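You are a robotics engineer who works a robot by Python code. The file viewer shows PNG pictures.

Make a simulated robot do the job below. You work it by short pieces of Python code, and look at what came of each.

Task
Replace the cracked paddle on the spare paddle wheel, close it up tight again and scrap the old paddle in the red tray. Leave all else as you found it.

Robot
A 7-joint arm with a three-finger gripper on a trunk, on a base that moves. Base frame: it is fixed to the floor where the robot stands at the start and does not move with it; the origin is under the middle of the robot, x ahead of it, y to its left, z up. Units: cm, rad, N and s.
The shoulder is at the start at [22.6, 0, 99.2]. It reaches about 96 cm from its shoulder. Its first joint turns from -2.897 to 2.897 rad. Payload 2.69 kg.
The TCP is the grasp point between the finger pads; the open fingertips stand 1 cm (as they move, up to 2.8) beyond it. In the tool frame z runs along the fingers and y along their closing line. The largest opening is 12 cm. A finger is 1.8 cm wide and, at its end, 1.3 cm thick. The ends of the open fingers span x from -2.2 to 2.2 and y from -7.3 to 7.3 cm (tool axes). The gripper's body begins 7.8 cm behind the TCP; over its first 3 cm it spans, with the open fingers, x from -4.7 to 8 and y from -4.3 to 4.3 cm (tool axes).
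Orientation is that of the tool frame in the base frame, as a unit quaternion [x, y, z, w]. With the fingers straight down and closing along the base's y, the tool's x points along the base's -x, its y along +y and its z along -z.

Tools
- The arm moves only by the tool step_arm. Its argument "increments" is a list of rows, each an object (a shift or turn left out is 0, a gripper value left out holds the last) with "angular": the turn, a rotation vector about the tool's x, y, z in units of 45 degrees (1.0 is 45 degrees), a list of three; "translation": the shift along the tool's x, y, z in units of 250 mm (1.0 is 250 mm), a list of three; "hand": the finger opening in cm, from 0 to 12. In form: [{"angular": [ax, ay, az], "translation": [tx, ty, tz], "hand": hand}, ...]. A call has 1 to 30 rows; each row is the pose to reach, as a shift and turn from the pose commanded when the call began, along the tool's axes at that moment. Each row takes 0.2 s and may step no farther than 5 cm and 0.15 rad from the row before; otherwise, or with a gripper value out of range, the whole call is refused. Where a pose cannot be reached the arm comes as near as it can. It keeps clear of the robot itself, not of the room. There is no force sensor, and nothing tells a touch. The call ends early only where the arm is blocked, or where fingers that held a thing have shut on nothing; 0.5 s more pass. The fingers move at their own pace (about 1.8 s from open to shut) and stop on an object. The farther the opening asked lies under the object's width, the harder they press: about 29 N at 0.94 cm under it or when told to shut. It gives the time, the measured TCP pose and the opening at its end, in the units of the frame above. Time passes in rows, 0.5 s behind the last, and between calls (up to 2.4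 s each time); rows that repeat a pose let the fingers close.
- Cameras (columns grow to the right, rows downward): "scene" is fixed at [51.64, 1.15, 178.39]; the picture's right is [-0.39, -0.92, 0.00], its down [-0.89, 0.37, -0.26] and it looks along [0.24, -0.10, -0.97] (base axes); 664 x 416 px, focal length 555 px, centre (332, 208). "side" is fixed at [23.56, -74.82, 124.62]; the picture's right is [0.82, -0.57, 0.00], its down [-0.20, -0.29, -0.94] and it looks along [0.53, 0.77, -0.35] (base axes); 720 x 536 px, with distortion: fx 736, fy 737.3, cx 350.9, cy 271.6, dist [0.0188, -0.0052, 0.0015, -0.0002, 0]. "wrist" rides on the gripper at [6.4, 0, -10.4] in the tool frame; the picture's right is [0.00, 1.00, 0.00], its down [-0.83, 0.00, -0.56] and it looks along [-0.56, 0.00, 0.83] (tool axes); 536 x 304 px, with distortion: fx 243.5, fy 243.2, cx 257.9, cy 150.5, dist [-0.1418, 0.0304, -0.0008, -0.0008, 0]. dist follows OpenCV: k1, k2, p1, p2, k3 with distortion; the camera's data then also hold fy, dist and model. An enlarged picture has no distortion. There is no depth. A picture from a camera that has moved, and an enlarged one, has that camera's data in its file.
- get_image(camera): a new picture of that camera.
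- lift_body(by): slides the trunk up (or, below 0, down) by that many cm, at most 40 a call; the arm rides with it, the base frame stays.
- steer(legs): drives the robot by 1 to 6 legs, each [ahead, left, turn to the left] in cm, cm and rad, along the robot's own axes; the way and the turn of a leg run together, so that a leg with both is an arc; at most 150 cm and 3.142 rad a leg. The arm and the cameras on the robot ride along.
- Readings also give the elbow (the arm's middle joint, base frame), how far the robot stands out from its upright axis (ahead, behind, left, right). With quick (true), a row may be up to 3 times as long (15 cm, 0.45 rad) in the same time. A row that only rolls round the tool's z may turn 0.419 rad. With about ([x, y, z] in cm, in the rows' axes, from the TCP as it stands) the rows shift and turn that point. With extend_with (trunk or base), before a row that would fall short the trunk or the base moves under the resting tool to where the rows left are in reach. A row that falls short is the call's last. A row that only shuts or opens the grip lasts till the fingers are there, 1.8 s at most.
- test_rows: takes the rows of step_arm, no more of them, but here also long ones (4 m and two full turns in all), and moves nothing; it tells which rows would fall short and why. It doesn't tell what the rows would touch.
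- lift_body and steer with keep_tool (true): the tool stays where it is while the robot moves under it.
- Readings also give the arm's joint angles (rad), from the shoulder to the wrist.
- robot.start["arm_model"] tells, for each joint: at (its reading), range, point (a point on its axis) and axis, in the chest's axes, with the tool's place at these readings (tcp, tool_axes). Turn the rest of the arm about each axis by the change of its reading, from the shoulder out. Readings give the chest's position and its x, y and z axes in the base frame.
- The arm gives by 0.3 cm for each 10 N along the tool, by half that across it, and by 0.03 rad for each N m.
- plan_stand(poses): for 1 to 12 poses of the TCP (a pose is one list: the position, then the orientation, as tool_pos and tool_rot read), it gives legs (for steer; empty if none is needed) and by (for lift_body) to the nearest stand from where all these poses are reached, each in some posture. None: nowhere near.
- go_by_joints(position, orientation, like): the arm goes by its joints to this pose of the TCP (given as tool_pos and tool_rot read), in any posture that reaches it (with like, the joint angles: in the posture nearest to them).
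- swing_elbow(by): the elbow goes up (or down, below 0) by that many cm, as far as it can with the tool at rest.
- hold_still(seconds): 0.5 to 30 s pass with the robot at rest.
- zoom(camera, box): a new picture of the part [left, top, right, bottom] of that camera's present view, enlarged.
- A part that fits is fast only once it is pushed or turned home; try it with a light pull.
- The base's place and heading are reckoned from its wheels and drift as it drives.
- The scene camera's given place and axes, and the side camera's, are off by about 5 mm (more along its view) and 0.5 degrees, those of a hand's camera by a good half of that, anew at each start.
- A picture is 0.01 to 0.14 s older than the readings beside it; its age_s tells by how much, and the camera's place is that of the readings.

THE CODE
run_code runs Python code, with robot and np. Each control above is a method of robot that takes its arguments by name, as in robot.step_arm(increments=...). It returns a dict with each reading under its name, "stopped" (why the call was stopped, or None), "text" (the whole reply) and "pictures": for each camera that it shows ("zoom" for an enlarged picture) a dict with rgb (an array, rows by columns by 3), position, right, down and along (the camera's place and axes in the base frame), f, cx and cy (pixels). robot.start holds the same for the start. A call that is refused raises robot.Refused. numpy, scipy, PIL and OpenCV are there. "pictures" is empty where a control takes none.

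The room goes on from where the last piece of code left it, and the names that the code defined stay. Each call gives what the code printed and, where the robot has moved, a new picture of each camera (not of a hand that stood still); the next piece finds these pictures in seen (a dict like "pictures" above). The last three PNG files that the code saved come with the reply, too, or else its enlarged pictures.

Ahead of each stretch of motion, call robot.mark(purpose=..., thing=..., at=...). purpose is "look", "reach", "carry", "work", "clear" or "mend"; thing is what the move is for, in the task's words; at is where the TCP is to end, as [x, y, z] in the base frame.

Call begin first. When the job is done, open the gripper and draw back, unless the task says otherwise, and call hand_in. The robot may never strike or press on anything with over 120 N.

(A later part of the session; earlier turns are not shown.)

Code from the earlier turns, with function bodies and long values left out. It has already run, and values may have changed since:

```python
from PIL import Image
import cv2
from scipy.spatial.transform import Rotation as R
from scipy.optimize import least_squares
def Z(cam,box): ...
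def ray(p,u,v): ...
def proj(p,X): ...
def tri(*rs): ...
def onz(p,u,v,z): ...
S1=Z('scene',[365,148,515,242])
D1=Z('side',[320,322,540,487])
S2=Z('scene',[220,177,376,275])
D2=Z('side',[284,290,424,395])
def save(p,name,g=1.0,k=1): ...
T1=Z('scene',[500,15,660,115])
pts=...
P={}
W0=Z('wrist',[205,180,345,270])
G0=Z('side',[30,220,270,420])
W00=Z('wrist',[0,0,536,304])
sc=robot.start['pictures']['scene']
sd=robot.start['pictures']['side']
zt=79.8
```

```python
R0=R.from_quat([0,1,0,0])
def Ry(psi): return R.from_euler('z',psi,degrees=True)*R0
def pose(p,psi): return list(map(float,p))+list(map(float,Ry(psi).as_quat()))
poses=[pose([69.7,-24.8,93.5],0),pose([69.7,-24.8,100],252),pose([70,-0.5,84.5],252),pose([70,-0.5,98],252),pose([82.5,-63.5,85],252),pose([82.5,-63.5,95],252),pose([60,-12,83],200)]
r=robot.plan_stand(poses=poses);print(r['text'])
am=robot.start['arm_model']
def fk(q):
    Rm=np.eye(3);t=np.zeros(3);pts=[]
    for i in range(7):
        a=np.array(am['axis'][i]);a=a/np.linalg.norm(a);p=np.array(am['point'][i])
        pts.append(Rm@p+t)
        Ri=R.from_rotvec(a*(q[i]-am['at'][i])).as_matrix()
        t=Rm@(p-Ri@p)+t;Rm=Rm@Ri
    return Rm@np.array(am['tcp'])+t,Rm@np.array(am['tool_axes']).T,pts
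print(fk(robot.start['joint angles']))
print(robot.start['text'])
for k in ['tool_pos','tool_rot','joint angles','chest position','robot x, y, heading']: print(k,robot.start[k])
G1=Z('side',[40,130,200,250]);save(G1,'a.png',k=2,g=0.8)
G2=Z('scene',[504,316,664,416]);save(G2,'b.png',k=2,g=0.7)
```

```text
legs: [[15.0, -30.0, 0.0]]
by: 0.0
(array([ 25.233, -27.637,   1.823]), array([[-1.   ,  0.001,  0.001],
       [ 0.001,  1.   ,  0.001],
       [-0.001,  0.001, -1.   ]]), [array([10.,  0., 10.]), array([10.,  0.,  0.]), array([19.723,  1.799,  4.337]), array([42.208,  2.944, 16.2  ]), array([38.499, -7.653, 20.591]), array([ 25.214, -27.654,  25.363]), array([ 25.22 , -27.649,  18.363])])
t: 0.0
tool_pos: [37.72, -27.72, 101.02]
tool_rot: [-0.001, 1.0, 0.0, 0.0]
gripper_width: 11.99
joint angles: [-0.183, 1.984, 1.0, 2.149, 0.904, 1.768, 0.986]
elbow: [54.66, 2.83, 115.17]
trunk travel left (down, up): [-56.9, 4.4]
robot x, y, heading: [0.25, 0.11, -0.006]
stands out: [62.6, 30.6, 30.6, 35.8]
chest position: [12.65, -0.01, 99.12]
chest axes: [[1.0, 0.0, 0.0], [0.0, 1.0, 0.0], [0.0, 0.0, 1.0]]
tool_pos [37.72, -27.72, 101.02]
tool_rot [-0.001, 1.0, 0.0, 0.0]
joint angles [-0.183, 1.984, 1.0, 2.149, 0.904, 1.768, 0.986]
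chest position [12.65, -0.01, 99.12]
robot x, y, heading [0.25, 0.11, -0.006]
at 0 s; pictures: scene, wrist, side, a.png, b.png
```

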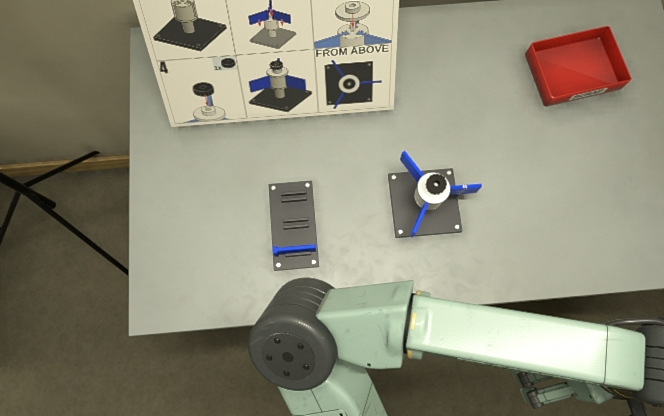

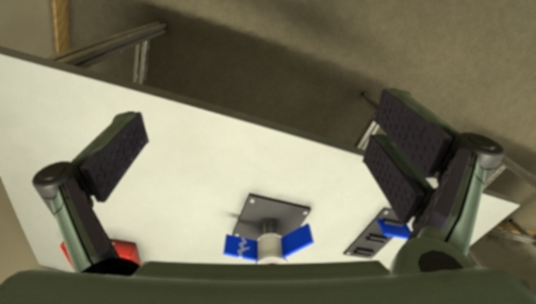

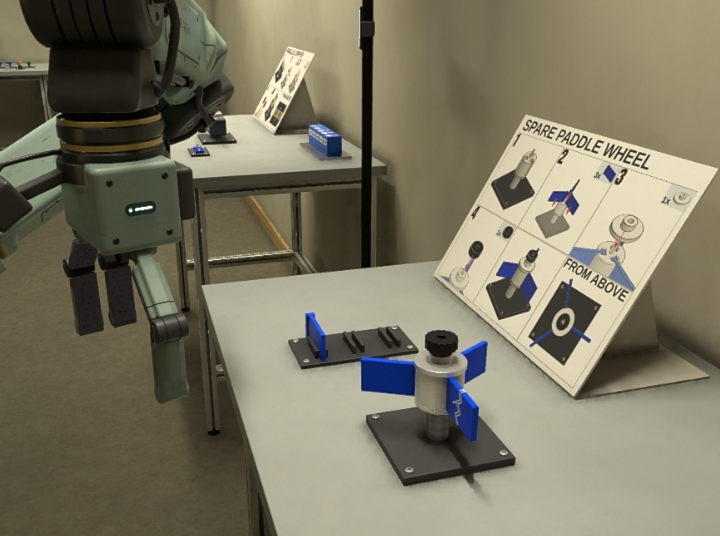

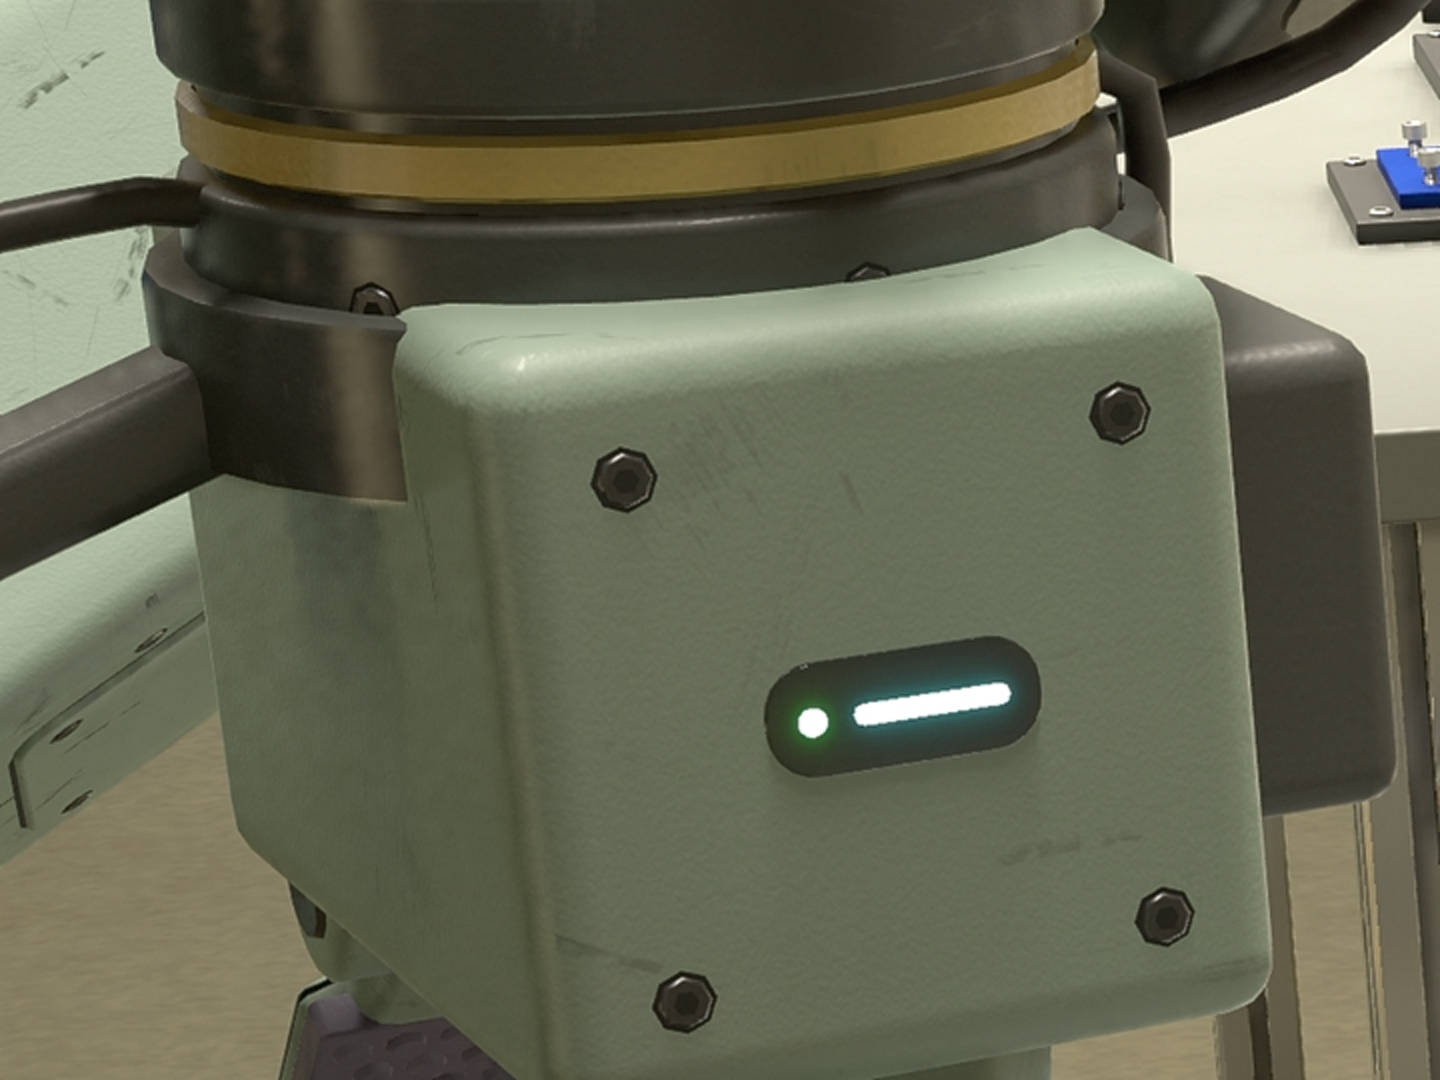

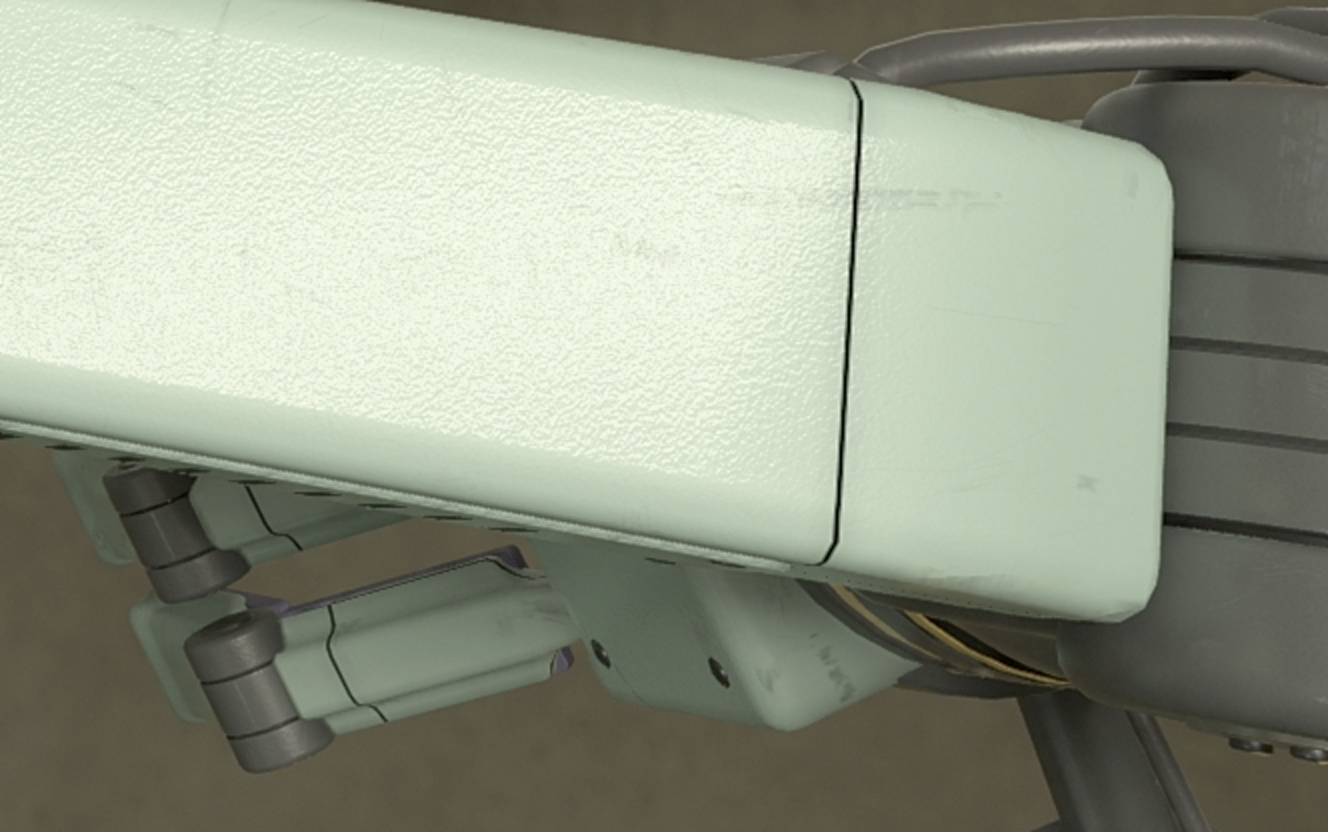

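```python
robot.mark(purpose='reach',thing='knurled nut of the spare paddle wheel',at=[69.7,-24.8,98.5])
r1=robot.steer(legs=[[10,-20,0]])
print(r1['text'])
W1=Z('wrist',[0,0,536,304]);save(W1,'c.png',k=2,g=0.8)
```

```text
t: 2.4
tool_pos: [47.37, -47.7, 101.02]
tool_rot: [-0.002, 1.0, 0.0, 0.0]
gripper_width: 11.99
joint angles: [-0.183, 1.984, 1.0, 2.149, 0.902, 1.768, 0.986]
elbow: [64.31, -16.97, 115.49]
trunk travel left (down, up): [-56.9, 4.4]
robot x, y, heading: [9.44, -19.81, -0.002]
stands out: [62.6, 30.6, 30.6, 35.8]
chest position: [22.01, -20.16, 99.19]
chest axes: [[1.0, 0.0024, 0.0002], [-0.0024, 1.0, 0.0], [-0.0002, 0.0, 1.0]]
at 2 s; pictures: scene, wrist, side, c.png
```

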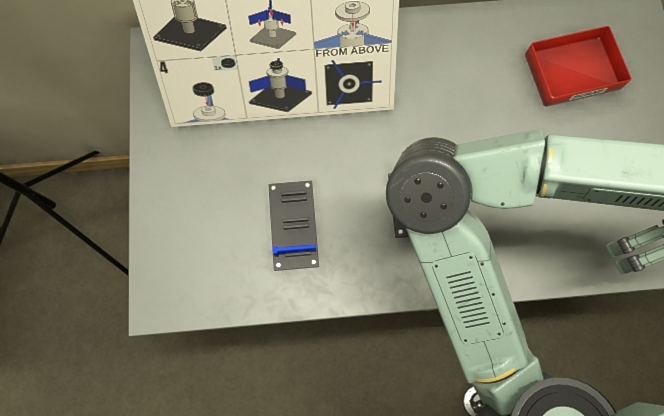

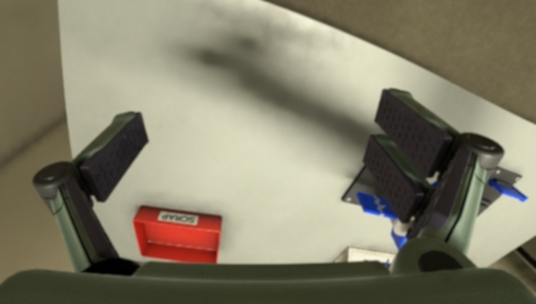

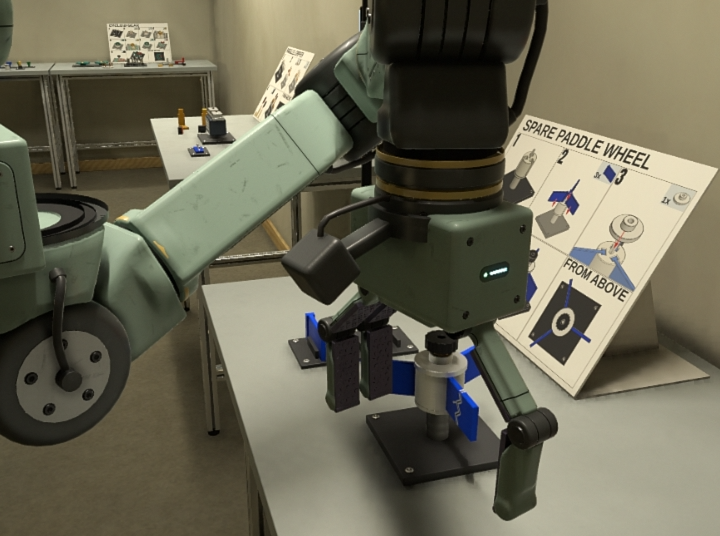

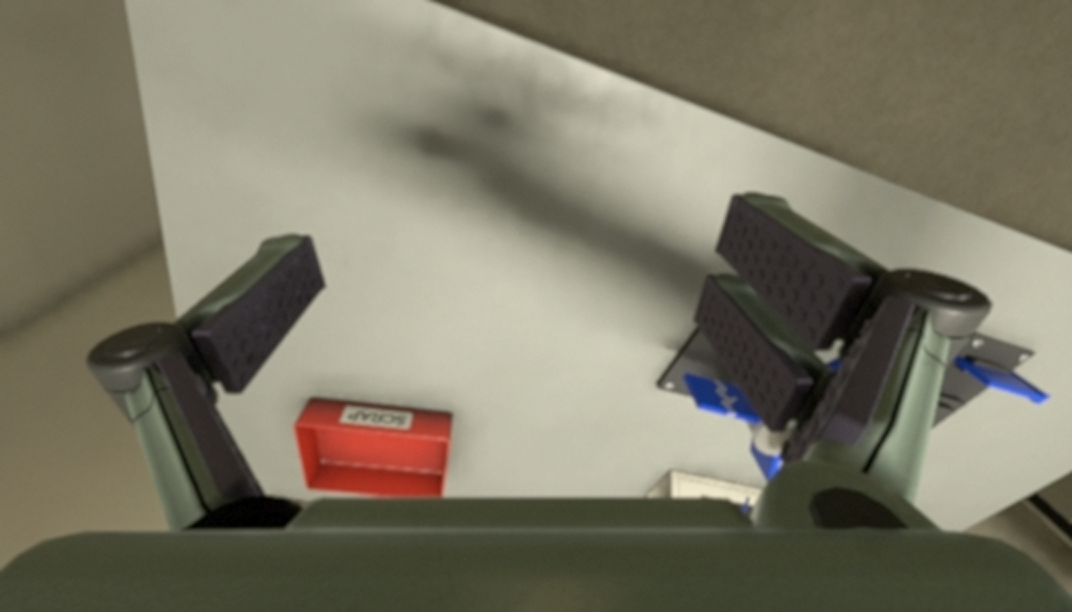

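```python
G3=Z('side',[420,205,580,325]);save(G3,'a.png',k=1,g=0.8)
G4=Z('side',[310,340,560,528]);save(G4,'b.png',k=2,g=0.7)
W1a=Z('wrist',[320,165,408,215]);W1b=Z('wrist',[448,160,536,210])
Image.fromarray(np.vstack([W1a['rgb'],W1b['rgb']])).save('c.png')
print({k:v for k,v in W1a.items() if k!='rgb'})
print({k:v for k,v in W1.items() if k!='rgb'})
print({k:v for k,v in G3.items() if k!='rgb'})
```

```text
{'position': array([ 40.87, -47.49, 111.35]), 'right': array([-0.007,  1.   ,  0.   ]), 'down': array([0.831, 0.005, 0.556]), 'along': array([ 0.556,  0.004, -0.831]), 'f': 1329.2, 'cx': -342.6, 'cy': -76.0, 'age_s': 0.045}
{'position': array([ 40.87, -47.49, 111.35]), 'right': array([-0.007,  1.   ,  0.   ]), 'down': array([0.831, 0.005, 0.556]), 'along': array([ 0.556,  0.004, -0.831]), 'f': 203.1, 'cx': 256.7, 'cy': 150.9, 'age_s': 0.045}
{'position': array([ 23.56, -74.82, 124.62]), 'right': array([ 0.823, -0.568,  0.   ]), 'down': array([-0.201, -0.291, -0.935]), 'along': array([ 0.531,  0.77 , -0.354]), 'f': 3318.3, 'cx': -311.5, 'cy': 299.8, 'age_s': 0.04}
at 2 s; pictures: a.png, b.png, c.png
```

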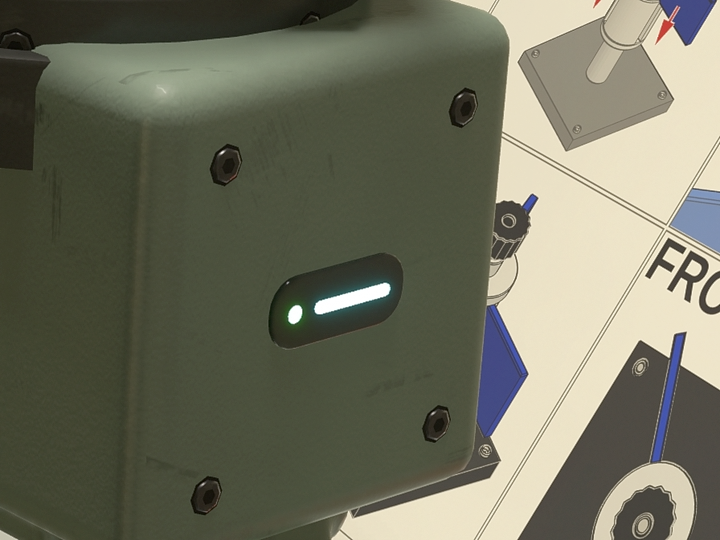

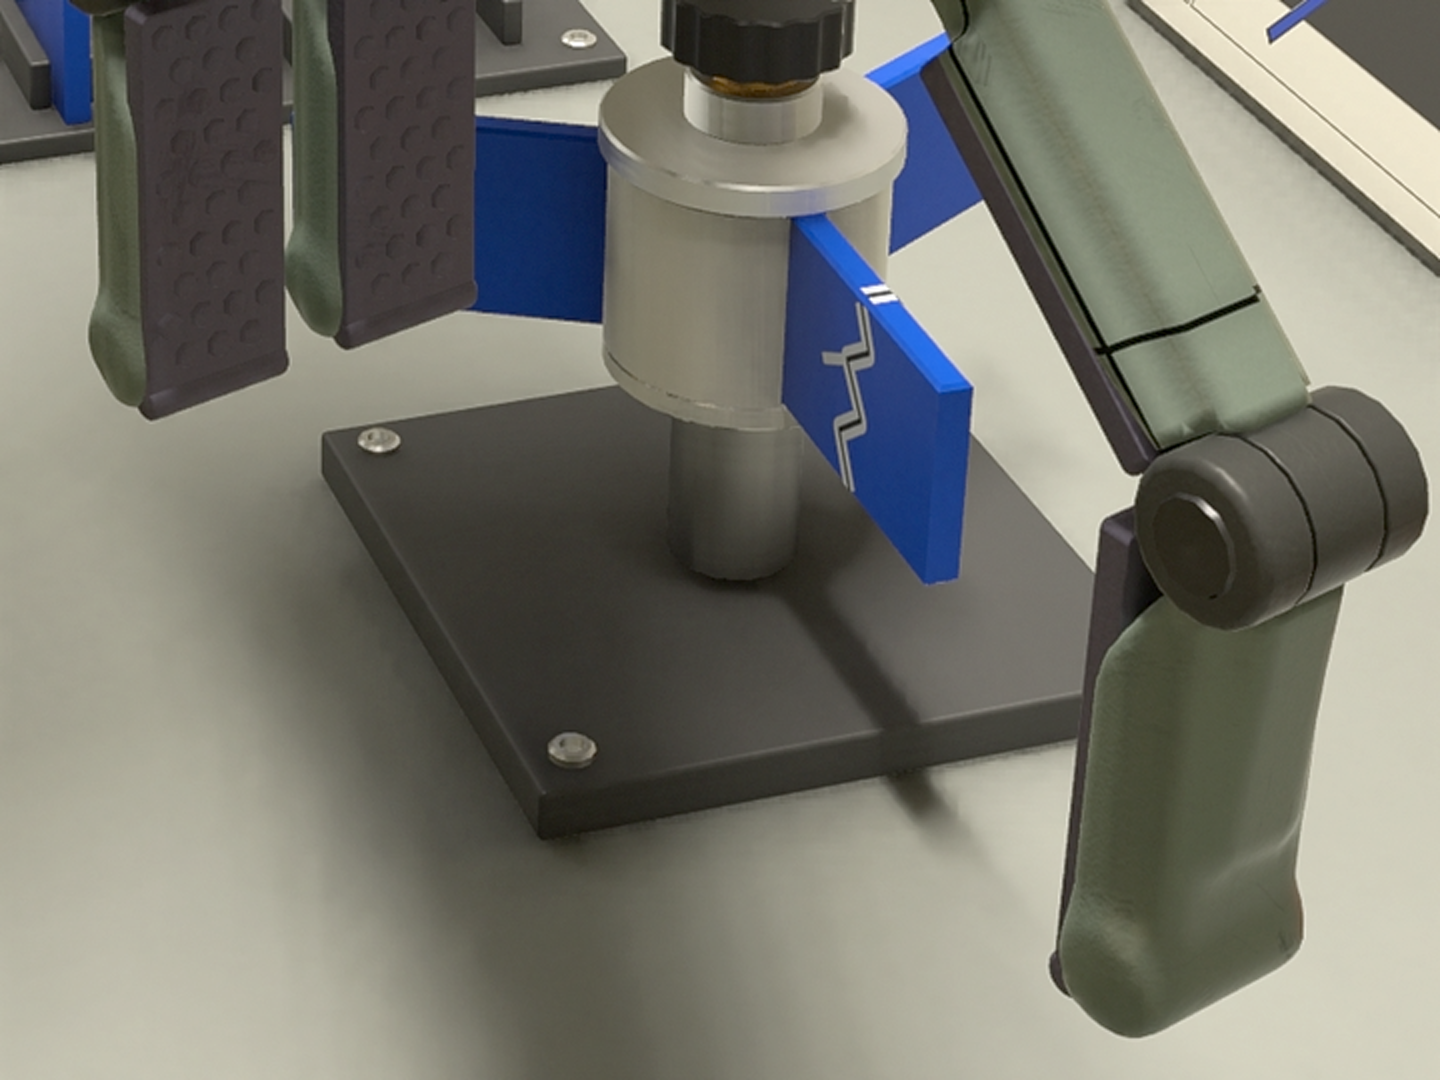

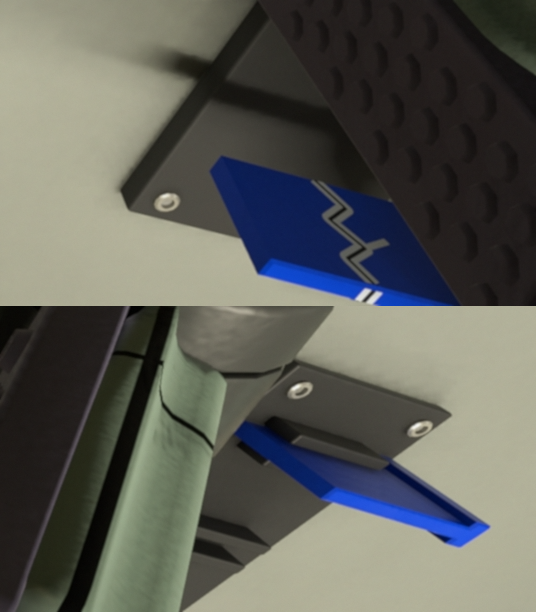

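```python
from scipy.spatial.transform import Slerp
C={'p':np.array([47.33,-47.71,101.0]),'R':Ry(0.15),'psi':0.15,'h':12.0}
LOG=[]
def mkrows(poses):
    rows=[]
    Ri=C['R'].inv()
    for p,Rr,h in poses:
        row={'translation':[float(x) for x in Ri.apply(np.array(p)-C['p'])/25.],'angular':[float(x) for x in (Ri*Rr).as_rotvec()/(np.pi/4)]}
        if h is not None: row['hand']=float(h)
        rows.append(row)
    return rows
def run(path,test=False,verbose=True):
    # path: list of (pos, psi, hand)
    poses=[(p,Ry(s),h) for p,s,h in path]
    rows=mkrows(poses)
    if test:
        r=robot.test_rows(increments=rows);print(r['text']);return r
    r=robot.step_arm(increments=rows)
    C['p']=np.array(path[-1][0],float);C['R']=poses[-1][1];C['psi']=path[-1][1]
    hs=[h for _,_,h in path if h is not None]
    if hs:C['h']=hs[-1]
    e=np.array(r['tool_pos'])-C['p'];er=(R.from_quat(r['tool_rot'])*C['R'].inv()).as_rotvec()
    LOG.append(dict(p=C['p'].copy(),psi=C['psi'],h=C['h'],r=r,e=e,er=er))
    if verbose: print('#%d'%(len(LOG)-1),'t',r['t'],'stop',r['stopped'],'pos',r['tool_pos'],'err',e,'rot err',er,'w',r['gripper_width'],'q',r['joint angles'],'chest',r['chest position'])
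    if r['stopped']: print(r['text'])
    return r
def sm(t): return t*t*(3-2*t)
def line(p1,psi1=None,h=None,n=None,p0=None,psi0=None,v=4.0):
    p0=C['p'] if p0 is None else np.array(p0,float);psi0=C['psi'] if psi0 is None else psi0
    p1=np.array(p1,float);psi1=psi0 if psi1 is None else psi1
    if n is None: n=int(np.ceil(max(1.5*np.linalg.norm(p1-p0)/v,1.5*abs(psi1-psi0)/8.4,2)))
    return [(p0+(p1-p0)*sm(i/n),psi0+(psi1-psi0)*sm(i/n),h) for i in range(1,n+1)]
path=line([69.6,-24.8,98.5],-35,6.0)
run(path,test=True)
r=run(path)
```

```text
every row is in reach
#0 t 5.3 stop None pos [69.86, -24.79, 98.85] err [0.26 0.01 0.35] rot err [ 0.001  0.002 -0.   ] w 6.03 q [-0.962, 1.88, 1.112, 2.011, 1.079, 1.827, 2.571] chest [22.05, -20.21, 99.19]
at 5 s; pictures: scene, wrist, side
```

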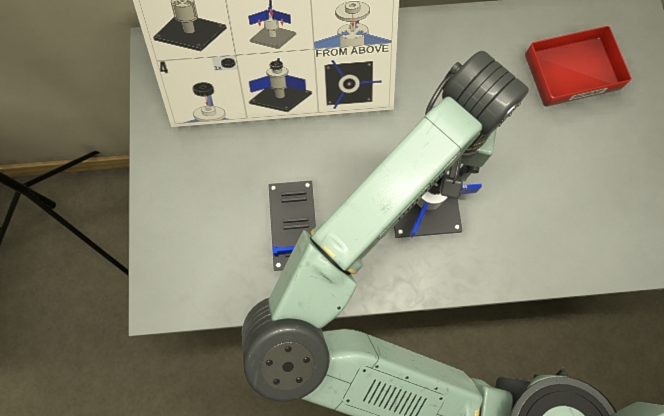

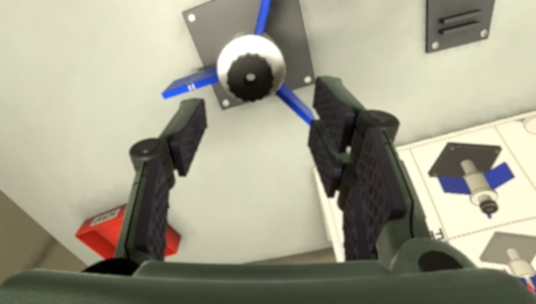

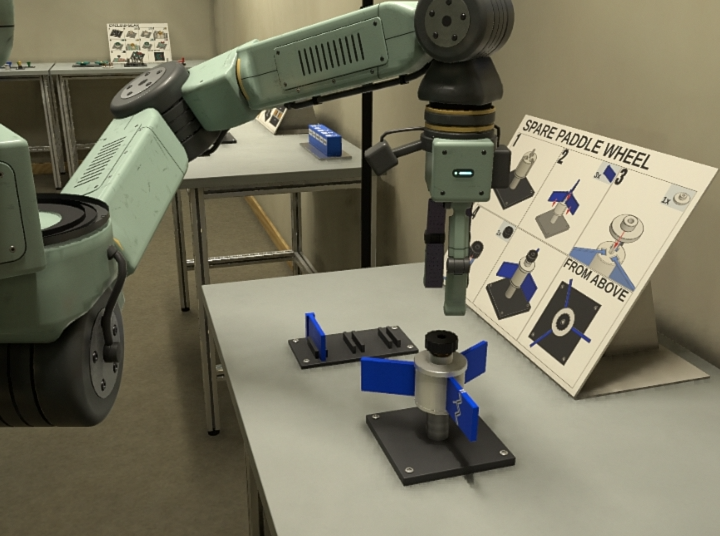

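```python
g=robot.get_image(camera='wrist');print(g['text']);print({k:v for k,v in g['pictures']['wrist'].items() if k!='rgb'})
print({k:v for k,v in seen['wrist'].items() if k!='rgb'})
print(r['pictures'].keys())
W2a=Z('wrist',[145,0,355,120]);save(W2a,'a.png',k=2,g=0.9)
W2b=Z('wrist',[410,0,515,60]);W2c=Z('wrist',[200,42,305,102])
Image.fromarray(np.vstack([W2b['rgb'],W2c['rgb']])).save('b.png')
G5=Z('side',[400,130,520,220]);G6=Z('side',[385,270,505,360])
Image.fromarray(np.vstack([G5['rgb'],G6['rgb']])).save('c.png')
print(W2b['rgb'].shape,W1a['rgb'].shape,G5['rgb'].shape)
print({k:v for k,v in W2a.items() if k!='rgb'})
```

```text
taken
{'position': array([ 64.52, -20.9 , 109.14]), 'right': array([ 0.571,  0.821, -0.001]), 'down': array([ 0.684, -0.475,  0.554]), 'along': array([ 0.454, -0.316, -0.833]), 'f': 243.5, 'cx': 257.9, 'cy': 150.5, 'fy': 243.2, 'dist': array([-0.142,  0.03 , -0.001, -0.001,  0.   ]), 'model': 'radial', 'age_s': 0.026}
{'position': array([ 64.52, -20.9 , 109.14]), 'right': array([ 0.571,  0.821, -0.001]), 'down': array([ 0.684, -0.475,  0.554]), 'along': array([ 0.454, -0.316, -0.833]), 'f': 243.5, 'cx': 257.9, 'cy': 150.5, 'fy': 243.2, 'dist': array([-0.142,  0.03 , -0.001, -0.001,  0.   ]), 'model': 'radial', 'age_s': 0.026}
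dict_keys([])
(306, 536, 3) (306, 536, 3) (540, 720, 3)
{'position': array([ 64.52, -20.9 , 109.14]), 'right': array([ 0.571,  0.821, -0.001]), 'down': array([ 0.684, -0.475,  0.554]), 'along': array([ 0.454, -0.316, -0.833]), 'f': 558.1, 'cx': 288.0, 'cy': 376.4, 'age_s': 0.026}
at 5 s; pictures: a.png, b.png, c.png
```

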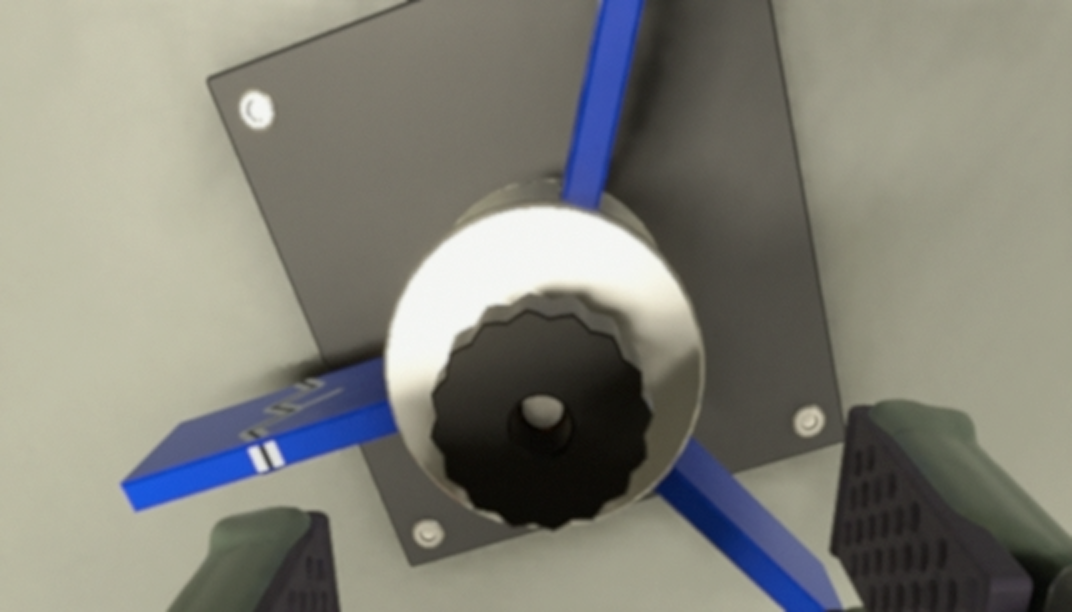

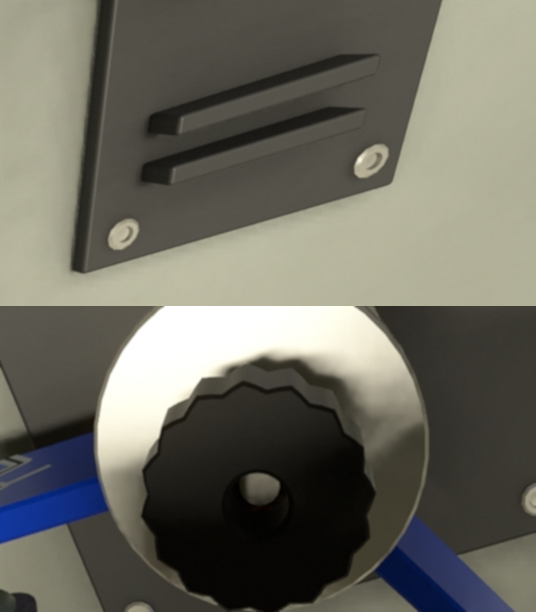

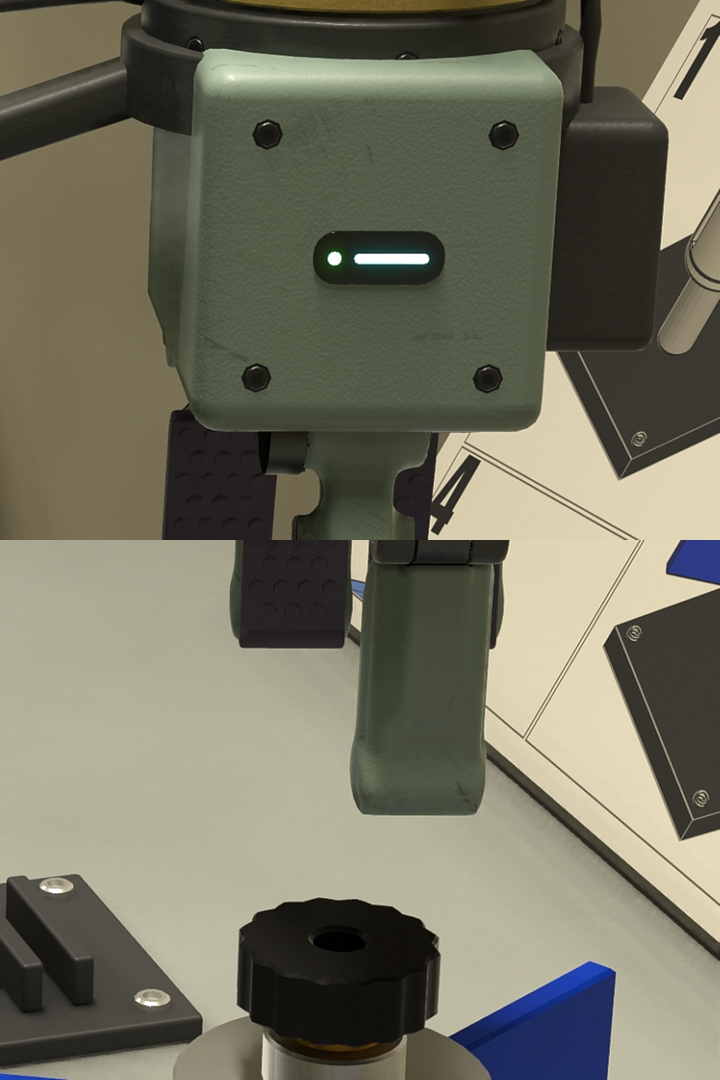

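```python
W2d=Z('wrist',[150,88,240,139]);W2e=Z('wrist',[280,68,370,119]);W2f=Z('wrist',[280,108,370,159])
Image.fromarray(np.vstack([np.clip((w['rgb']/255.)**0.6*255,0,255).astype(np.uint8) for w in (W2d,W2e,W2f)])).save('a.png')
S3=Z('scene',[400,140,510,209]);save(S3,'b.png',k=2,g=0.7)
```

```text
at 5 s; pictures: a.png, b.png
```

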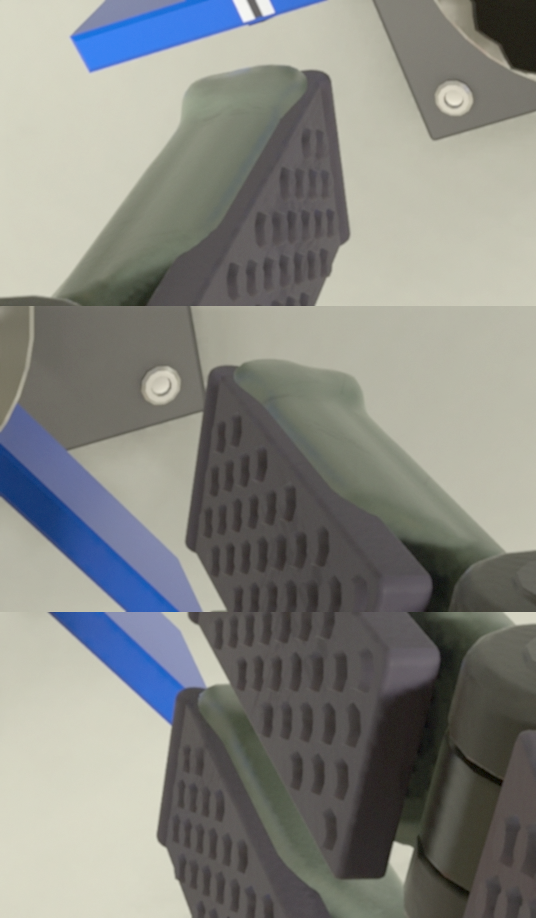

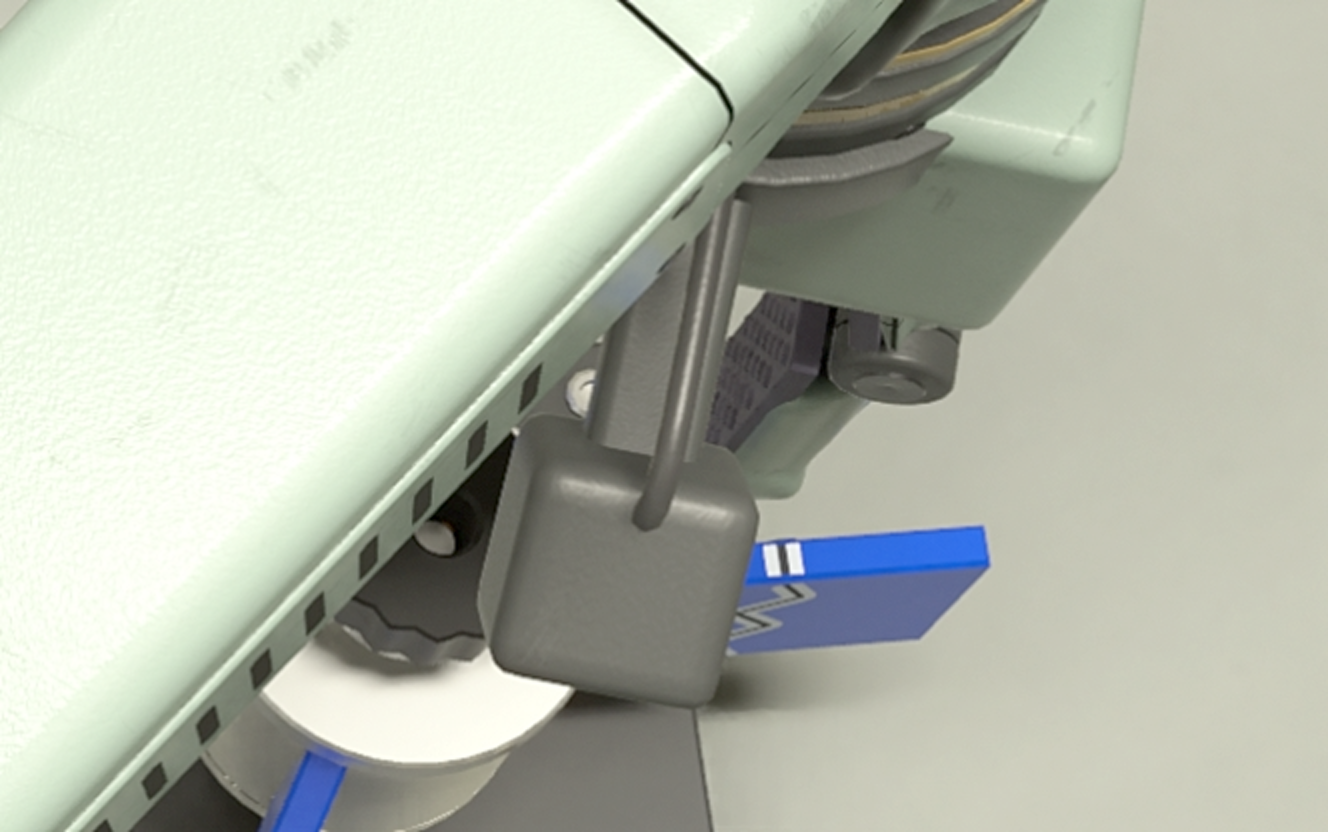

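```python
STOP={'s0':robot.start,'s1':r1,'L0':LOG[0]['r']}
WP={'s0':W0,'s1':W1a,'L0':W2a}
OBS=[]
def ob(cam,stop,pic,name,u,v,k=1,s=1.0): OBS.append((cam,stop,pic['f'],pic['cx'],pic['cy'],name,u/k,v/k,s))
for k,(a,b) in pts.items():
    ob('scene',None,a[0],k,a[1],a[2],2);ob('side',None,b[0],k,b[1],b[2],2)
ob('scene',None,S1,'w_fl',254,258,2)
for n,u,v in [('w_nr',383,136),('w_nl',723,216),('w_fr',284,360),('r_nr',1019,498),('crk_botn',220,352)]: ob('wrist','s0',W0,n,u,v,2)
ob('wrist','s1',W1a,'w_fr',167,203);ob('wrist','s1',W1a,'crk_botn',221,156);ob('wrist','s1',W1a,'crk_top',263,266)
ob('wrist','s1',W1b,'r_nr',301,391-306);ob('wrist','s1',W1b,'r_nl',420,429-306);ob('wrist','s1',W1b,'new_tip',327,493-306,s=2);ob('wrist','s1',W1b,'new_T',476,537-306,s=2)
for n,u,v in [('w_nr',256,110),('w_fr',428,534),('w_fl',809,421),('crk_top',129,498),('pl_nr_top',208,79)]: ob('wrist','L0',W2a,n,u,v,2,0.7)
ob('wrist','L0',W2b,'r_fr',124,234);ob('wrist','L0',W2b,'r_fl',372,161);ob('wrist','L0',W2c,'nut',257,503-306)
ob('wrist','L0',W2d,'w_fr',454,98);ob('wrist','L0',W2e,'w_fl',161,386-306)
gn=['gs_tp','gs_tm','gs_bp','gs_bm','led']
for st,pic,k,uv in [('s0',G1,2,[(625,480),(1120,413),(685,1002),(1166,917),(813,722)]),('s1',G3,1,[(227,165),(464,108),(207,496),(437,424),(295,314)]),('L0',G5,1,[(267.5,134),(503.5,135),(256.5,378),(487.5,379),(334.5,258.5)])]:
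    for n,(u,v) in zip(gn,uv): ob('side',st,pic,n,u,v,k)
for st,pic,uv in [('s0',G0,[(343,625),(470,595),(526,581),(648,552)]),('s1',G4,[(152,419),(289,371),(347,350),(478,303)])]:
    for i,(u,v) in enumerate(uv): ob('side',st,pic,'f%d_12'%i,u,v,2,2)
ob('side','L0',G6,'f0_6',241,108,s=2);ob('side','L0',G6,'f1_6',344,108,s=2)
for pic,n,u,v in [(W2d,'f4_6',329,72),(W2d,'f5_6',350,241),(W2e,'f0_6',209,61),(W2e,'f1_6',186,242),(W2f,'f2_6',177,77),(W2f,'f3_6',157,230)]: ob('wrist','L0',pic,n,u,v,s=2.5)
def camR(p):
    M=np.array([p['right'],p['down'],p['along']]).T
    return R.from_matrix(M)
# reported mount
def repmount():
    ps=[];rs=[]
    for s in WP:
        Rt=R.from_quat(STOP[s]['tool_rot']);ps.append(Rt.inv().apply(WP[s]['position']-np.array(STOP[s]['tool_pos'])));rs.append((Rt.inv()*camR(WP[s])).as_quat())
    return np.array(ps),R.from_quat(rs)
ps,rs=repmount();print(ps,rs.as_euler('zyx',degrees=True))
def BA(verbose=True):
    ps,rs=repmount();mp=ps.mean(0);mR=rs.mean()
    V={};
    def add(n,v): V[n]=np.atleast_1d(np.array(v,float))
    for n in ['scene','side','wrist']+list(STOP): add('d_'+n,np.zeros(6))
    add('wheel',[69.7,-24.78,80.85,-17.7,5.15,92.27]);add('rack',[75.2,-1.07,80.3,-17.7,7.2,3.15]);add('gs',[2,-4.3,-13,-8.8]);add('led',[0.7,-4.3,-11]);add('fx',[1.3,0.88])
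    names=set(o[5] for o in OBS)
    for n in sorted(names):
        if n[0]=='f' and n[1].isdigit():
            w=n.split('_')[1];add('fo'+w,[float(w)/2,2.0])
        elif n[:2]=='t_': add(n,TP[n])
        elif n[:2] not in('w_','r_','gs') and n not in('nut','led'): add(n,P[n])
    keys=list(V);ix={};i=0
    for k in keys: ix[k]=slice(i,i+len(V[k]));i+=len(V[k])
    x0=np.concatenate([V[k] for k in keys])
    base={'scene':(sc['position'],camR(sc)),'side':(sd['position'],camR(sd))}
    T0={}
    for s in STOP:
        Rt=R.from_quat(STOP[s]['tool_rot']);p=np.array(STOP[s]['tool_pos'])
        if s in WP:
            R2=camR(WP[s])*mR.inv();Rt=R.from_quat([Rt.as_quat(),R2.as_quat()]).mean();p=(p+WP[s]['position']-Rt.apply(mp))/2
        T0[s]=(p,Rt)
    def state(x):
        v={k:x[ix[k]] for k in keys}
        T={s:(T0[s][0]+v['d_'+s][:3],(R.from_rotvec(v['d_'+s][3:])*T0[s][1]).as_matrix()) for s in STOP}
        Cm={c:(base[c][0]+v['d_'+c][:3],(R.from_rotvec(v['d_'+c][3:])*base[c][1]).as_matrix()) for c in base}
        M=(mp+v['d_wrist'][:3],(R.from_rotvec(v['d_wrist'][3:])*mR).as_matrix())
        return v,T,Cm,M
    def point(n,v,T,s):
        if n[:2] in('w_','r_'):
            q=v['wheel'] if n[0]=='w' else v['rack'];a=np.radians(q[3]);hx=q[4];hy=q[4] if n[0]=='w' else q[5]
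            sx=1 if n[2]=='f' else -1;sy=1 if n[3]=='l' else -1
            return np.array([q[0]+sx*hx*np.cos(a)-sy*hy*np.sin(a),q[1]+sx*hx*np.sin(a)+sy*hy*np.cos(a),q[2]])
        if n=='nut': return v['wheel'][[0,1,5]]
        if n[:2]=='gs': g=v['gs'];t=np.array([g[0]*(1 if n[4]=='p' else -1),g[1],g[2] if n[3]=='t' else g[3]])
        elif n=='led' or n[:2]=='t_': t=v[n]
        elif n[0]=='f' and n[1].isdigit():
            i=int(n[1]);g,z=v['fo'+n.split('_')[1]];a,b=v['fx']
            t=np.array([[a+b,a-b,-a+b,-a-b,b,-b][i],g if i<4 else -g,z])
        else: return v[n]
        return T[s][0]+T[s][1]@t
    def res(x):
        v,T,Cm,M=state(x);out=[]
        for cam,s,f,cx,cy,n,u,w,sg in OBS:
            X=point(n,v,T,s)
            if cam=='wrist': o=T[s][0]+T[s][1]@M[0];Rc=T[s][1]@M[1]
            else: o,Rc=Cm[cam]
            d=Rc.T@(X-o);out+=[(cx+f*d[0]/d[2]-u)/sg,(cy+f*d[1]/d[2]-w)/sg]
        for c in base: out+=list(v['d_'+c]/np.array([.6]*3+[.007]*3))
        out+=list(v['d_wrist']/np.array([.25]*3+[.004]*3))
        for s in STOP: out+=list(v['d_'+s]/np.array([.4,.4,.06,.001,.001,.005] if s=='s0' else [.06]*3+[.001]*3))
        out.append((v['fo12'][1]-1.0)/.1);out.append((v['fo12'][0]-6.0)/.1)
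        return np.array(out)
    s=least_squares(res,x0,x_scale='jac',loss='soft_l1',f_scale=2)
    v,T,Cm,M=state(s.x)
    cov=np.linalg.pinv(s.jac.T@s.jac);sdv=np.sqrt(np.diag(cov))
    if verbose:
        for k in keys: print(k,v[k],'+-',sdv[ix[k]])
        print('mount',M[0],M[1].T)
        for o,e in zip(OBS,s.fun[:2*len(OBS)].reshape(-1,2)):
            if np.abs(e).max()>1.6: print(o[0],o[1],o[5],e)
    global FIT
    FIT=dict(v=v,T=T,Cm=Cm,M=M,mp=mp,mR=mR)
    return FIT
TP={}
BA();
```

```text
[[  6.35    0.243 -10.39 ]
 [  6.499   0.236 -10.33 ]
 [  6.625   0.115 -10.277]] [[ 89.792 -33.725  -0.197]
 [ 89.816 -33.795  -0.105]
 [ 89.737 -33.727  -0.147]]
d_scene [-0.562  0.213 -0.733 -0.004  0.005  0.001] +- [0.259 0.292 0.279 0.003 0.003 0.002]
d_side [-0.187 -0.133 -0.504  0.006 -0.003  0.002] +- [0.137 0.135 0.155 0.001 0.001 0.002]
d_wrist [-0.449 -0.315  0.109 -0.002 -0.001 -0.002] +- [0.035 0.022 0.109 0.001 0.001 0.002]
d_s0 [-0.367  0.188  0.04  -0.     0.     0.007] +- [0.08  0.093 0.042 0.001 0.001 0.002]
d_s1 [ 0.005 -0.009  0.01   0.001 -0.    -0.   ] +- [0.053 0.053 0.042 0.001 0.001 0.001]
d_L0 [ 0.01   0.004 -0.039 -0.001 -0.    -0.   ] +- [0.054 0.053 0.045 0.001 0.001 0.001]
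wheel [ 68.812 -24.825  81.108 -17.683   5.113  92.328] +- [0.059 0.056 0.127 0.124 0.015 0.117]
rack [ 74.192  -1.344  80.751 -17.699   7.102   3.103] +- [0.087 0.111 0.141 0.146 0.022 0.015]
gs [  1.7    -4.27  -12.822  -9.218] +- [0.007 0.065 0.107 0.104]
led [  0.651  -4.322 -11.022] +- [0.015 0.07  0.106]
fx [1.309 0.916] +- [0.012 0.01 ]
crk_botn [ 66.077 -32.524  85.312] +- [0.063 0.055 0.124]
crk_top [ 66.331 -32.682  88.896] +- [0.056 0.05  0.118]
fo12 [6.032 0.951] +- [0.068 0.096]
fo6 [3.07 2.64] +- [0.019 0.105]
new_T [70.509  3.583 84.32 ] +- [0.093 0.127 0.14 ]
new_botn [68.036 -3.248 80.657] +- [0.083 0.109 0.141]
new_tip [68.311 -3.342 84.26 ] +- [0.082 0.108 0.134]
pf_top [ 76.856 -23.113  88.918] +- [0.08  0.071 0.126]
pl_nr_bot [ 61.28  -28.74   80.031] +- [0.063 0.061 0.133]
pl_nr_top [ 61.345 -28.662  80.895] +- [0.058 0.056 0.129]
pn_top [ 63.313 -18.736  88.914] +- [0.065 0.074 0.122]
mount [  6.043  -0.117 -10.223] [[ 0.005  1.    -0.002]
 [-0.831  0.003 -0.557]
 [-0.557  0.005  0.831]]
wrist s0 r_nr [ 124.419 -131.557]
wrist s0 crk_botn [-2.064 -0.522]
wrist L0 nut [0.351 1.738]
at 5 s; pictures: none, as the robot has not moved
```

```python
OBS=[(o[:5]+('r_fr',)+o[6:]) if (o[0]=='wrist' and o[1]=='s0' and o[5]=='r_nr') else o for o in OBS]
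BA(False);print(FIT['v']['wheel'],FIT['v']['rack'],FIT['M'][0],FIT['v']['pl_nr_bot'])
def cal(p,cam,T=None):
    q=dict(p)
    if cam=='wrist':
        if T is None:
            Rt=camR(p)*FIT['mR'].inv();T=(p['position']-Rt.apply(FIT['mp']),Rt.as_matrix())
        o=T[0]+T[1]@FIT['M'][0];Rc=T[1]@FIT['M'][1]
    else: o,Rc=FIT['Cm'][cam]
    q['position']=o;q['right'],q['down'],q['along']=Rc.T
    return q
def circ(c,r,n=72):
    a=np.linspace(0,2*np.pi,n+1);return np.array(c)+np.stack([r*np.cos(a),r*np.sin(a),0*a],1)
def overlay(p,curves,name,k=2,g=0.7,dots=True):
    a=np.clip((p['rgb']/255.)**g*255,0,255).astype(np.uint8);a=cv2.resize(a,None,fx=k,fy=k,interpolation=cv2.INTER_CUBIC)
    cols=[(255,0,0),(0,200,0),(255,0,255),(0,200,255),(255,160,0),(255,255,0)]
    for i,c in enumerate(curves):
        uv=proj(p,c)*k-0.5
        if dots:
            for u in uv: cv2.circle(a,(int(round(u[0])),int(round(u[1]))),1,cols[i%6],-1)
        else: cv2.polylines(a,[np.round(uv*16).astype(np.int32)],False,cols[i%6],1,cv2.LINE_AA,4)
    if name: Image.fromarray(a).save(name)
    return a
ax,ay=FIT['v']['wheel'][:2];zn=FIT['v']['wheel'][5]
D3=Z('side',[385,320,505,410])
overlay(cal(D3,'side'),[circ([ax,ay,zn],1.75),circ([ax,ay,zn-1.3],1.75),circ([ax,ay,zn-1.9],1.0),circ([ax,ay,zn-1.9],1.25),circ([ax,ay,zn-2.8],1.25),circ([ax,ay,zn-2.8],2.75),circ([ax,ay,zn-3.4],2.75)],'a.png')
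```

```text
[ 68.821 -24.834  81.117 -17.723   5.114  92.337] [ 74.233  -1.318  80.723 -17.804   7.112   3.106] [  6.038  -0.116 -10.225] [ 61.28  -28.743  80.039]
at 5 s; pictures: a.png
```

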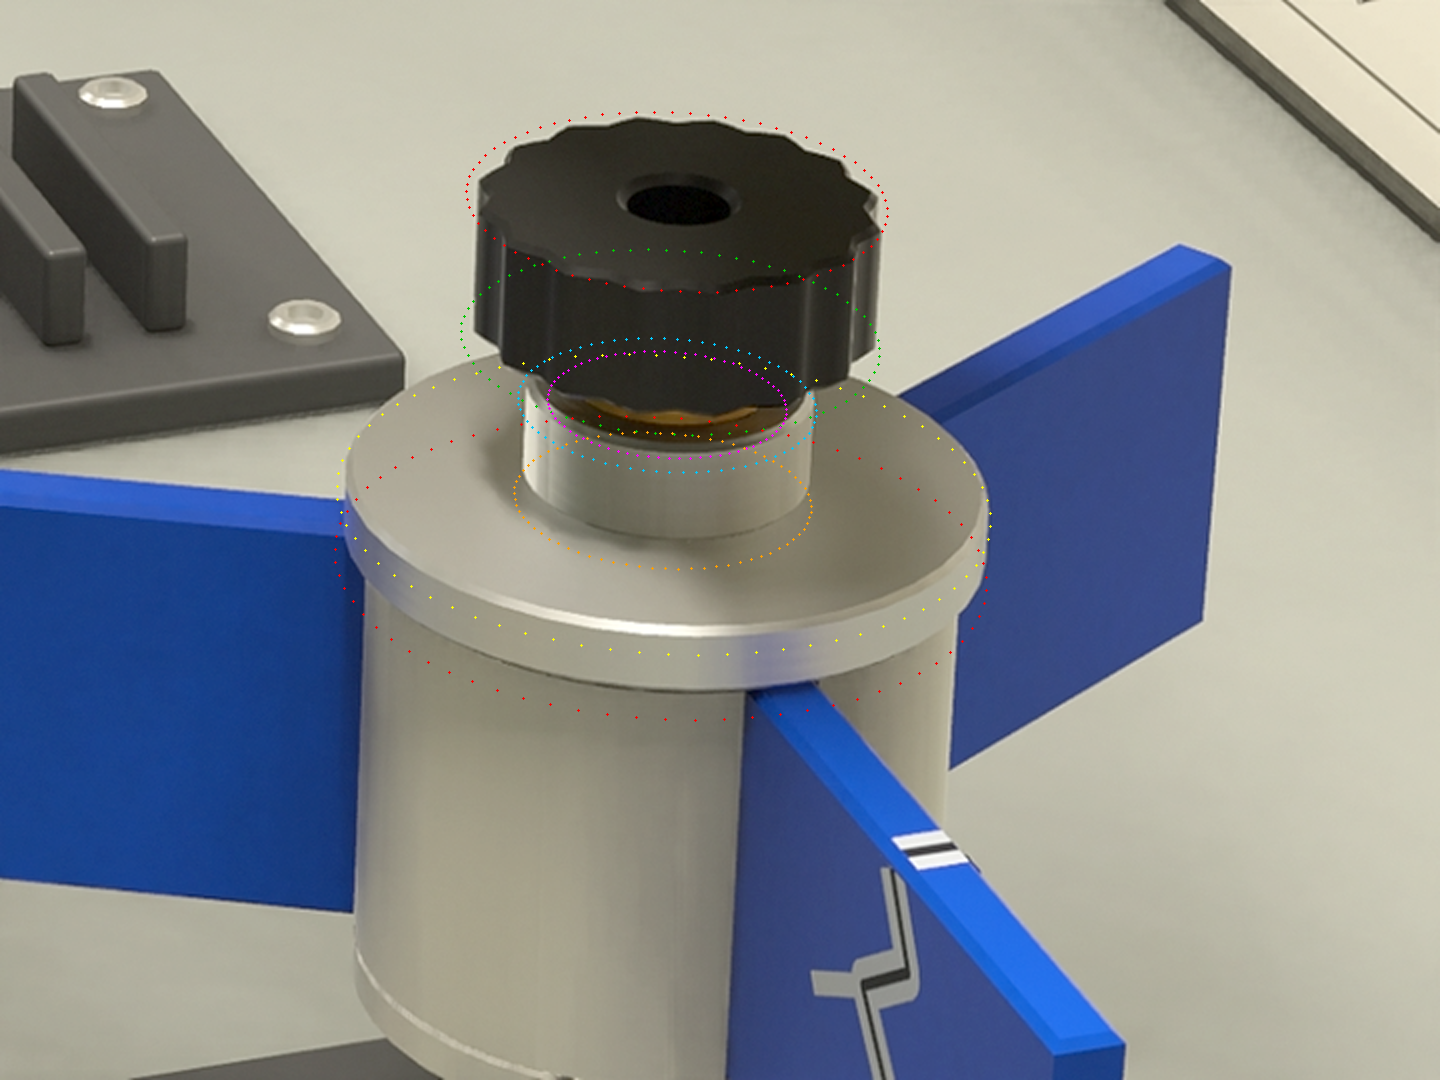

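```python
C['p']=C['p']+np.array([0.22,0.02,0.29])
robot.mark(purpose='reach',thing='knurled nut of the spare paddle wheel',at=[68.82,-24.83,93.8])
r=run(line([68.82,-24.83,93.8],-54,4.8,n=5))
def shots(tag=None,box=[385,300,505,390],wbox=[178,70,338,161]):
    global SD,SG,WW
    SD=Z('side',box);WW=Z('wrist',wbox)
    save(SD,'a.png',k=1,g=0.7);save(WW,'b.png',k=2,g=0.7)
    L=LOG[-1];L['SD']=SD;L['WW']=WW
shots()
LOG[-1]['SG']=Z('side',[390,180,510,270]);save(LOG[-1]['SG'],'c.png')
```

```text
#1 t 6.8 stop None pos [68.64, -24.68, 93.68] err [-0.18  0.15 -0.12] rot err [ 0.001  0.002 -0.003] w 4.82 q [-0.967, 1.754, 1.15, 2.131, 1.182, 1.817, 2.836] chest [22.05, -20.21, 99.19]
at 7 s; pictures: scene, wrist, side, a.png, b.png, c.png
```

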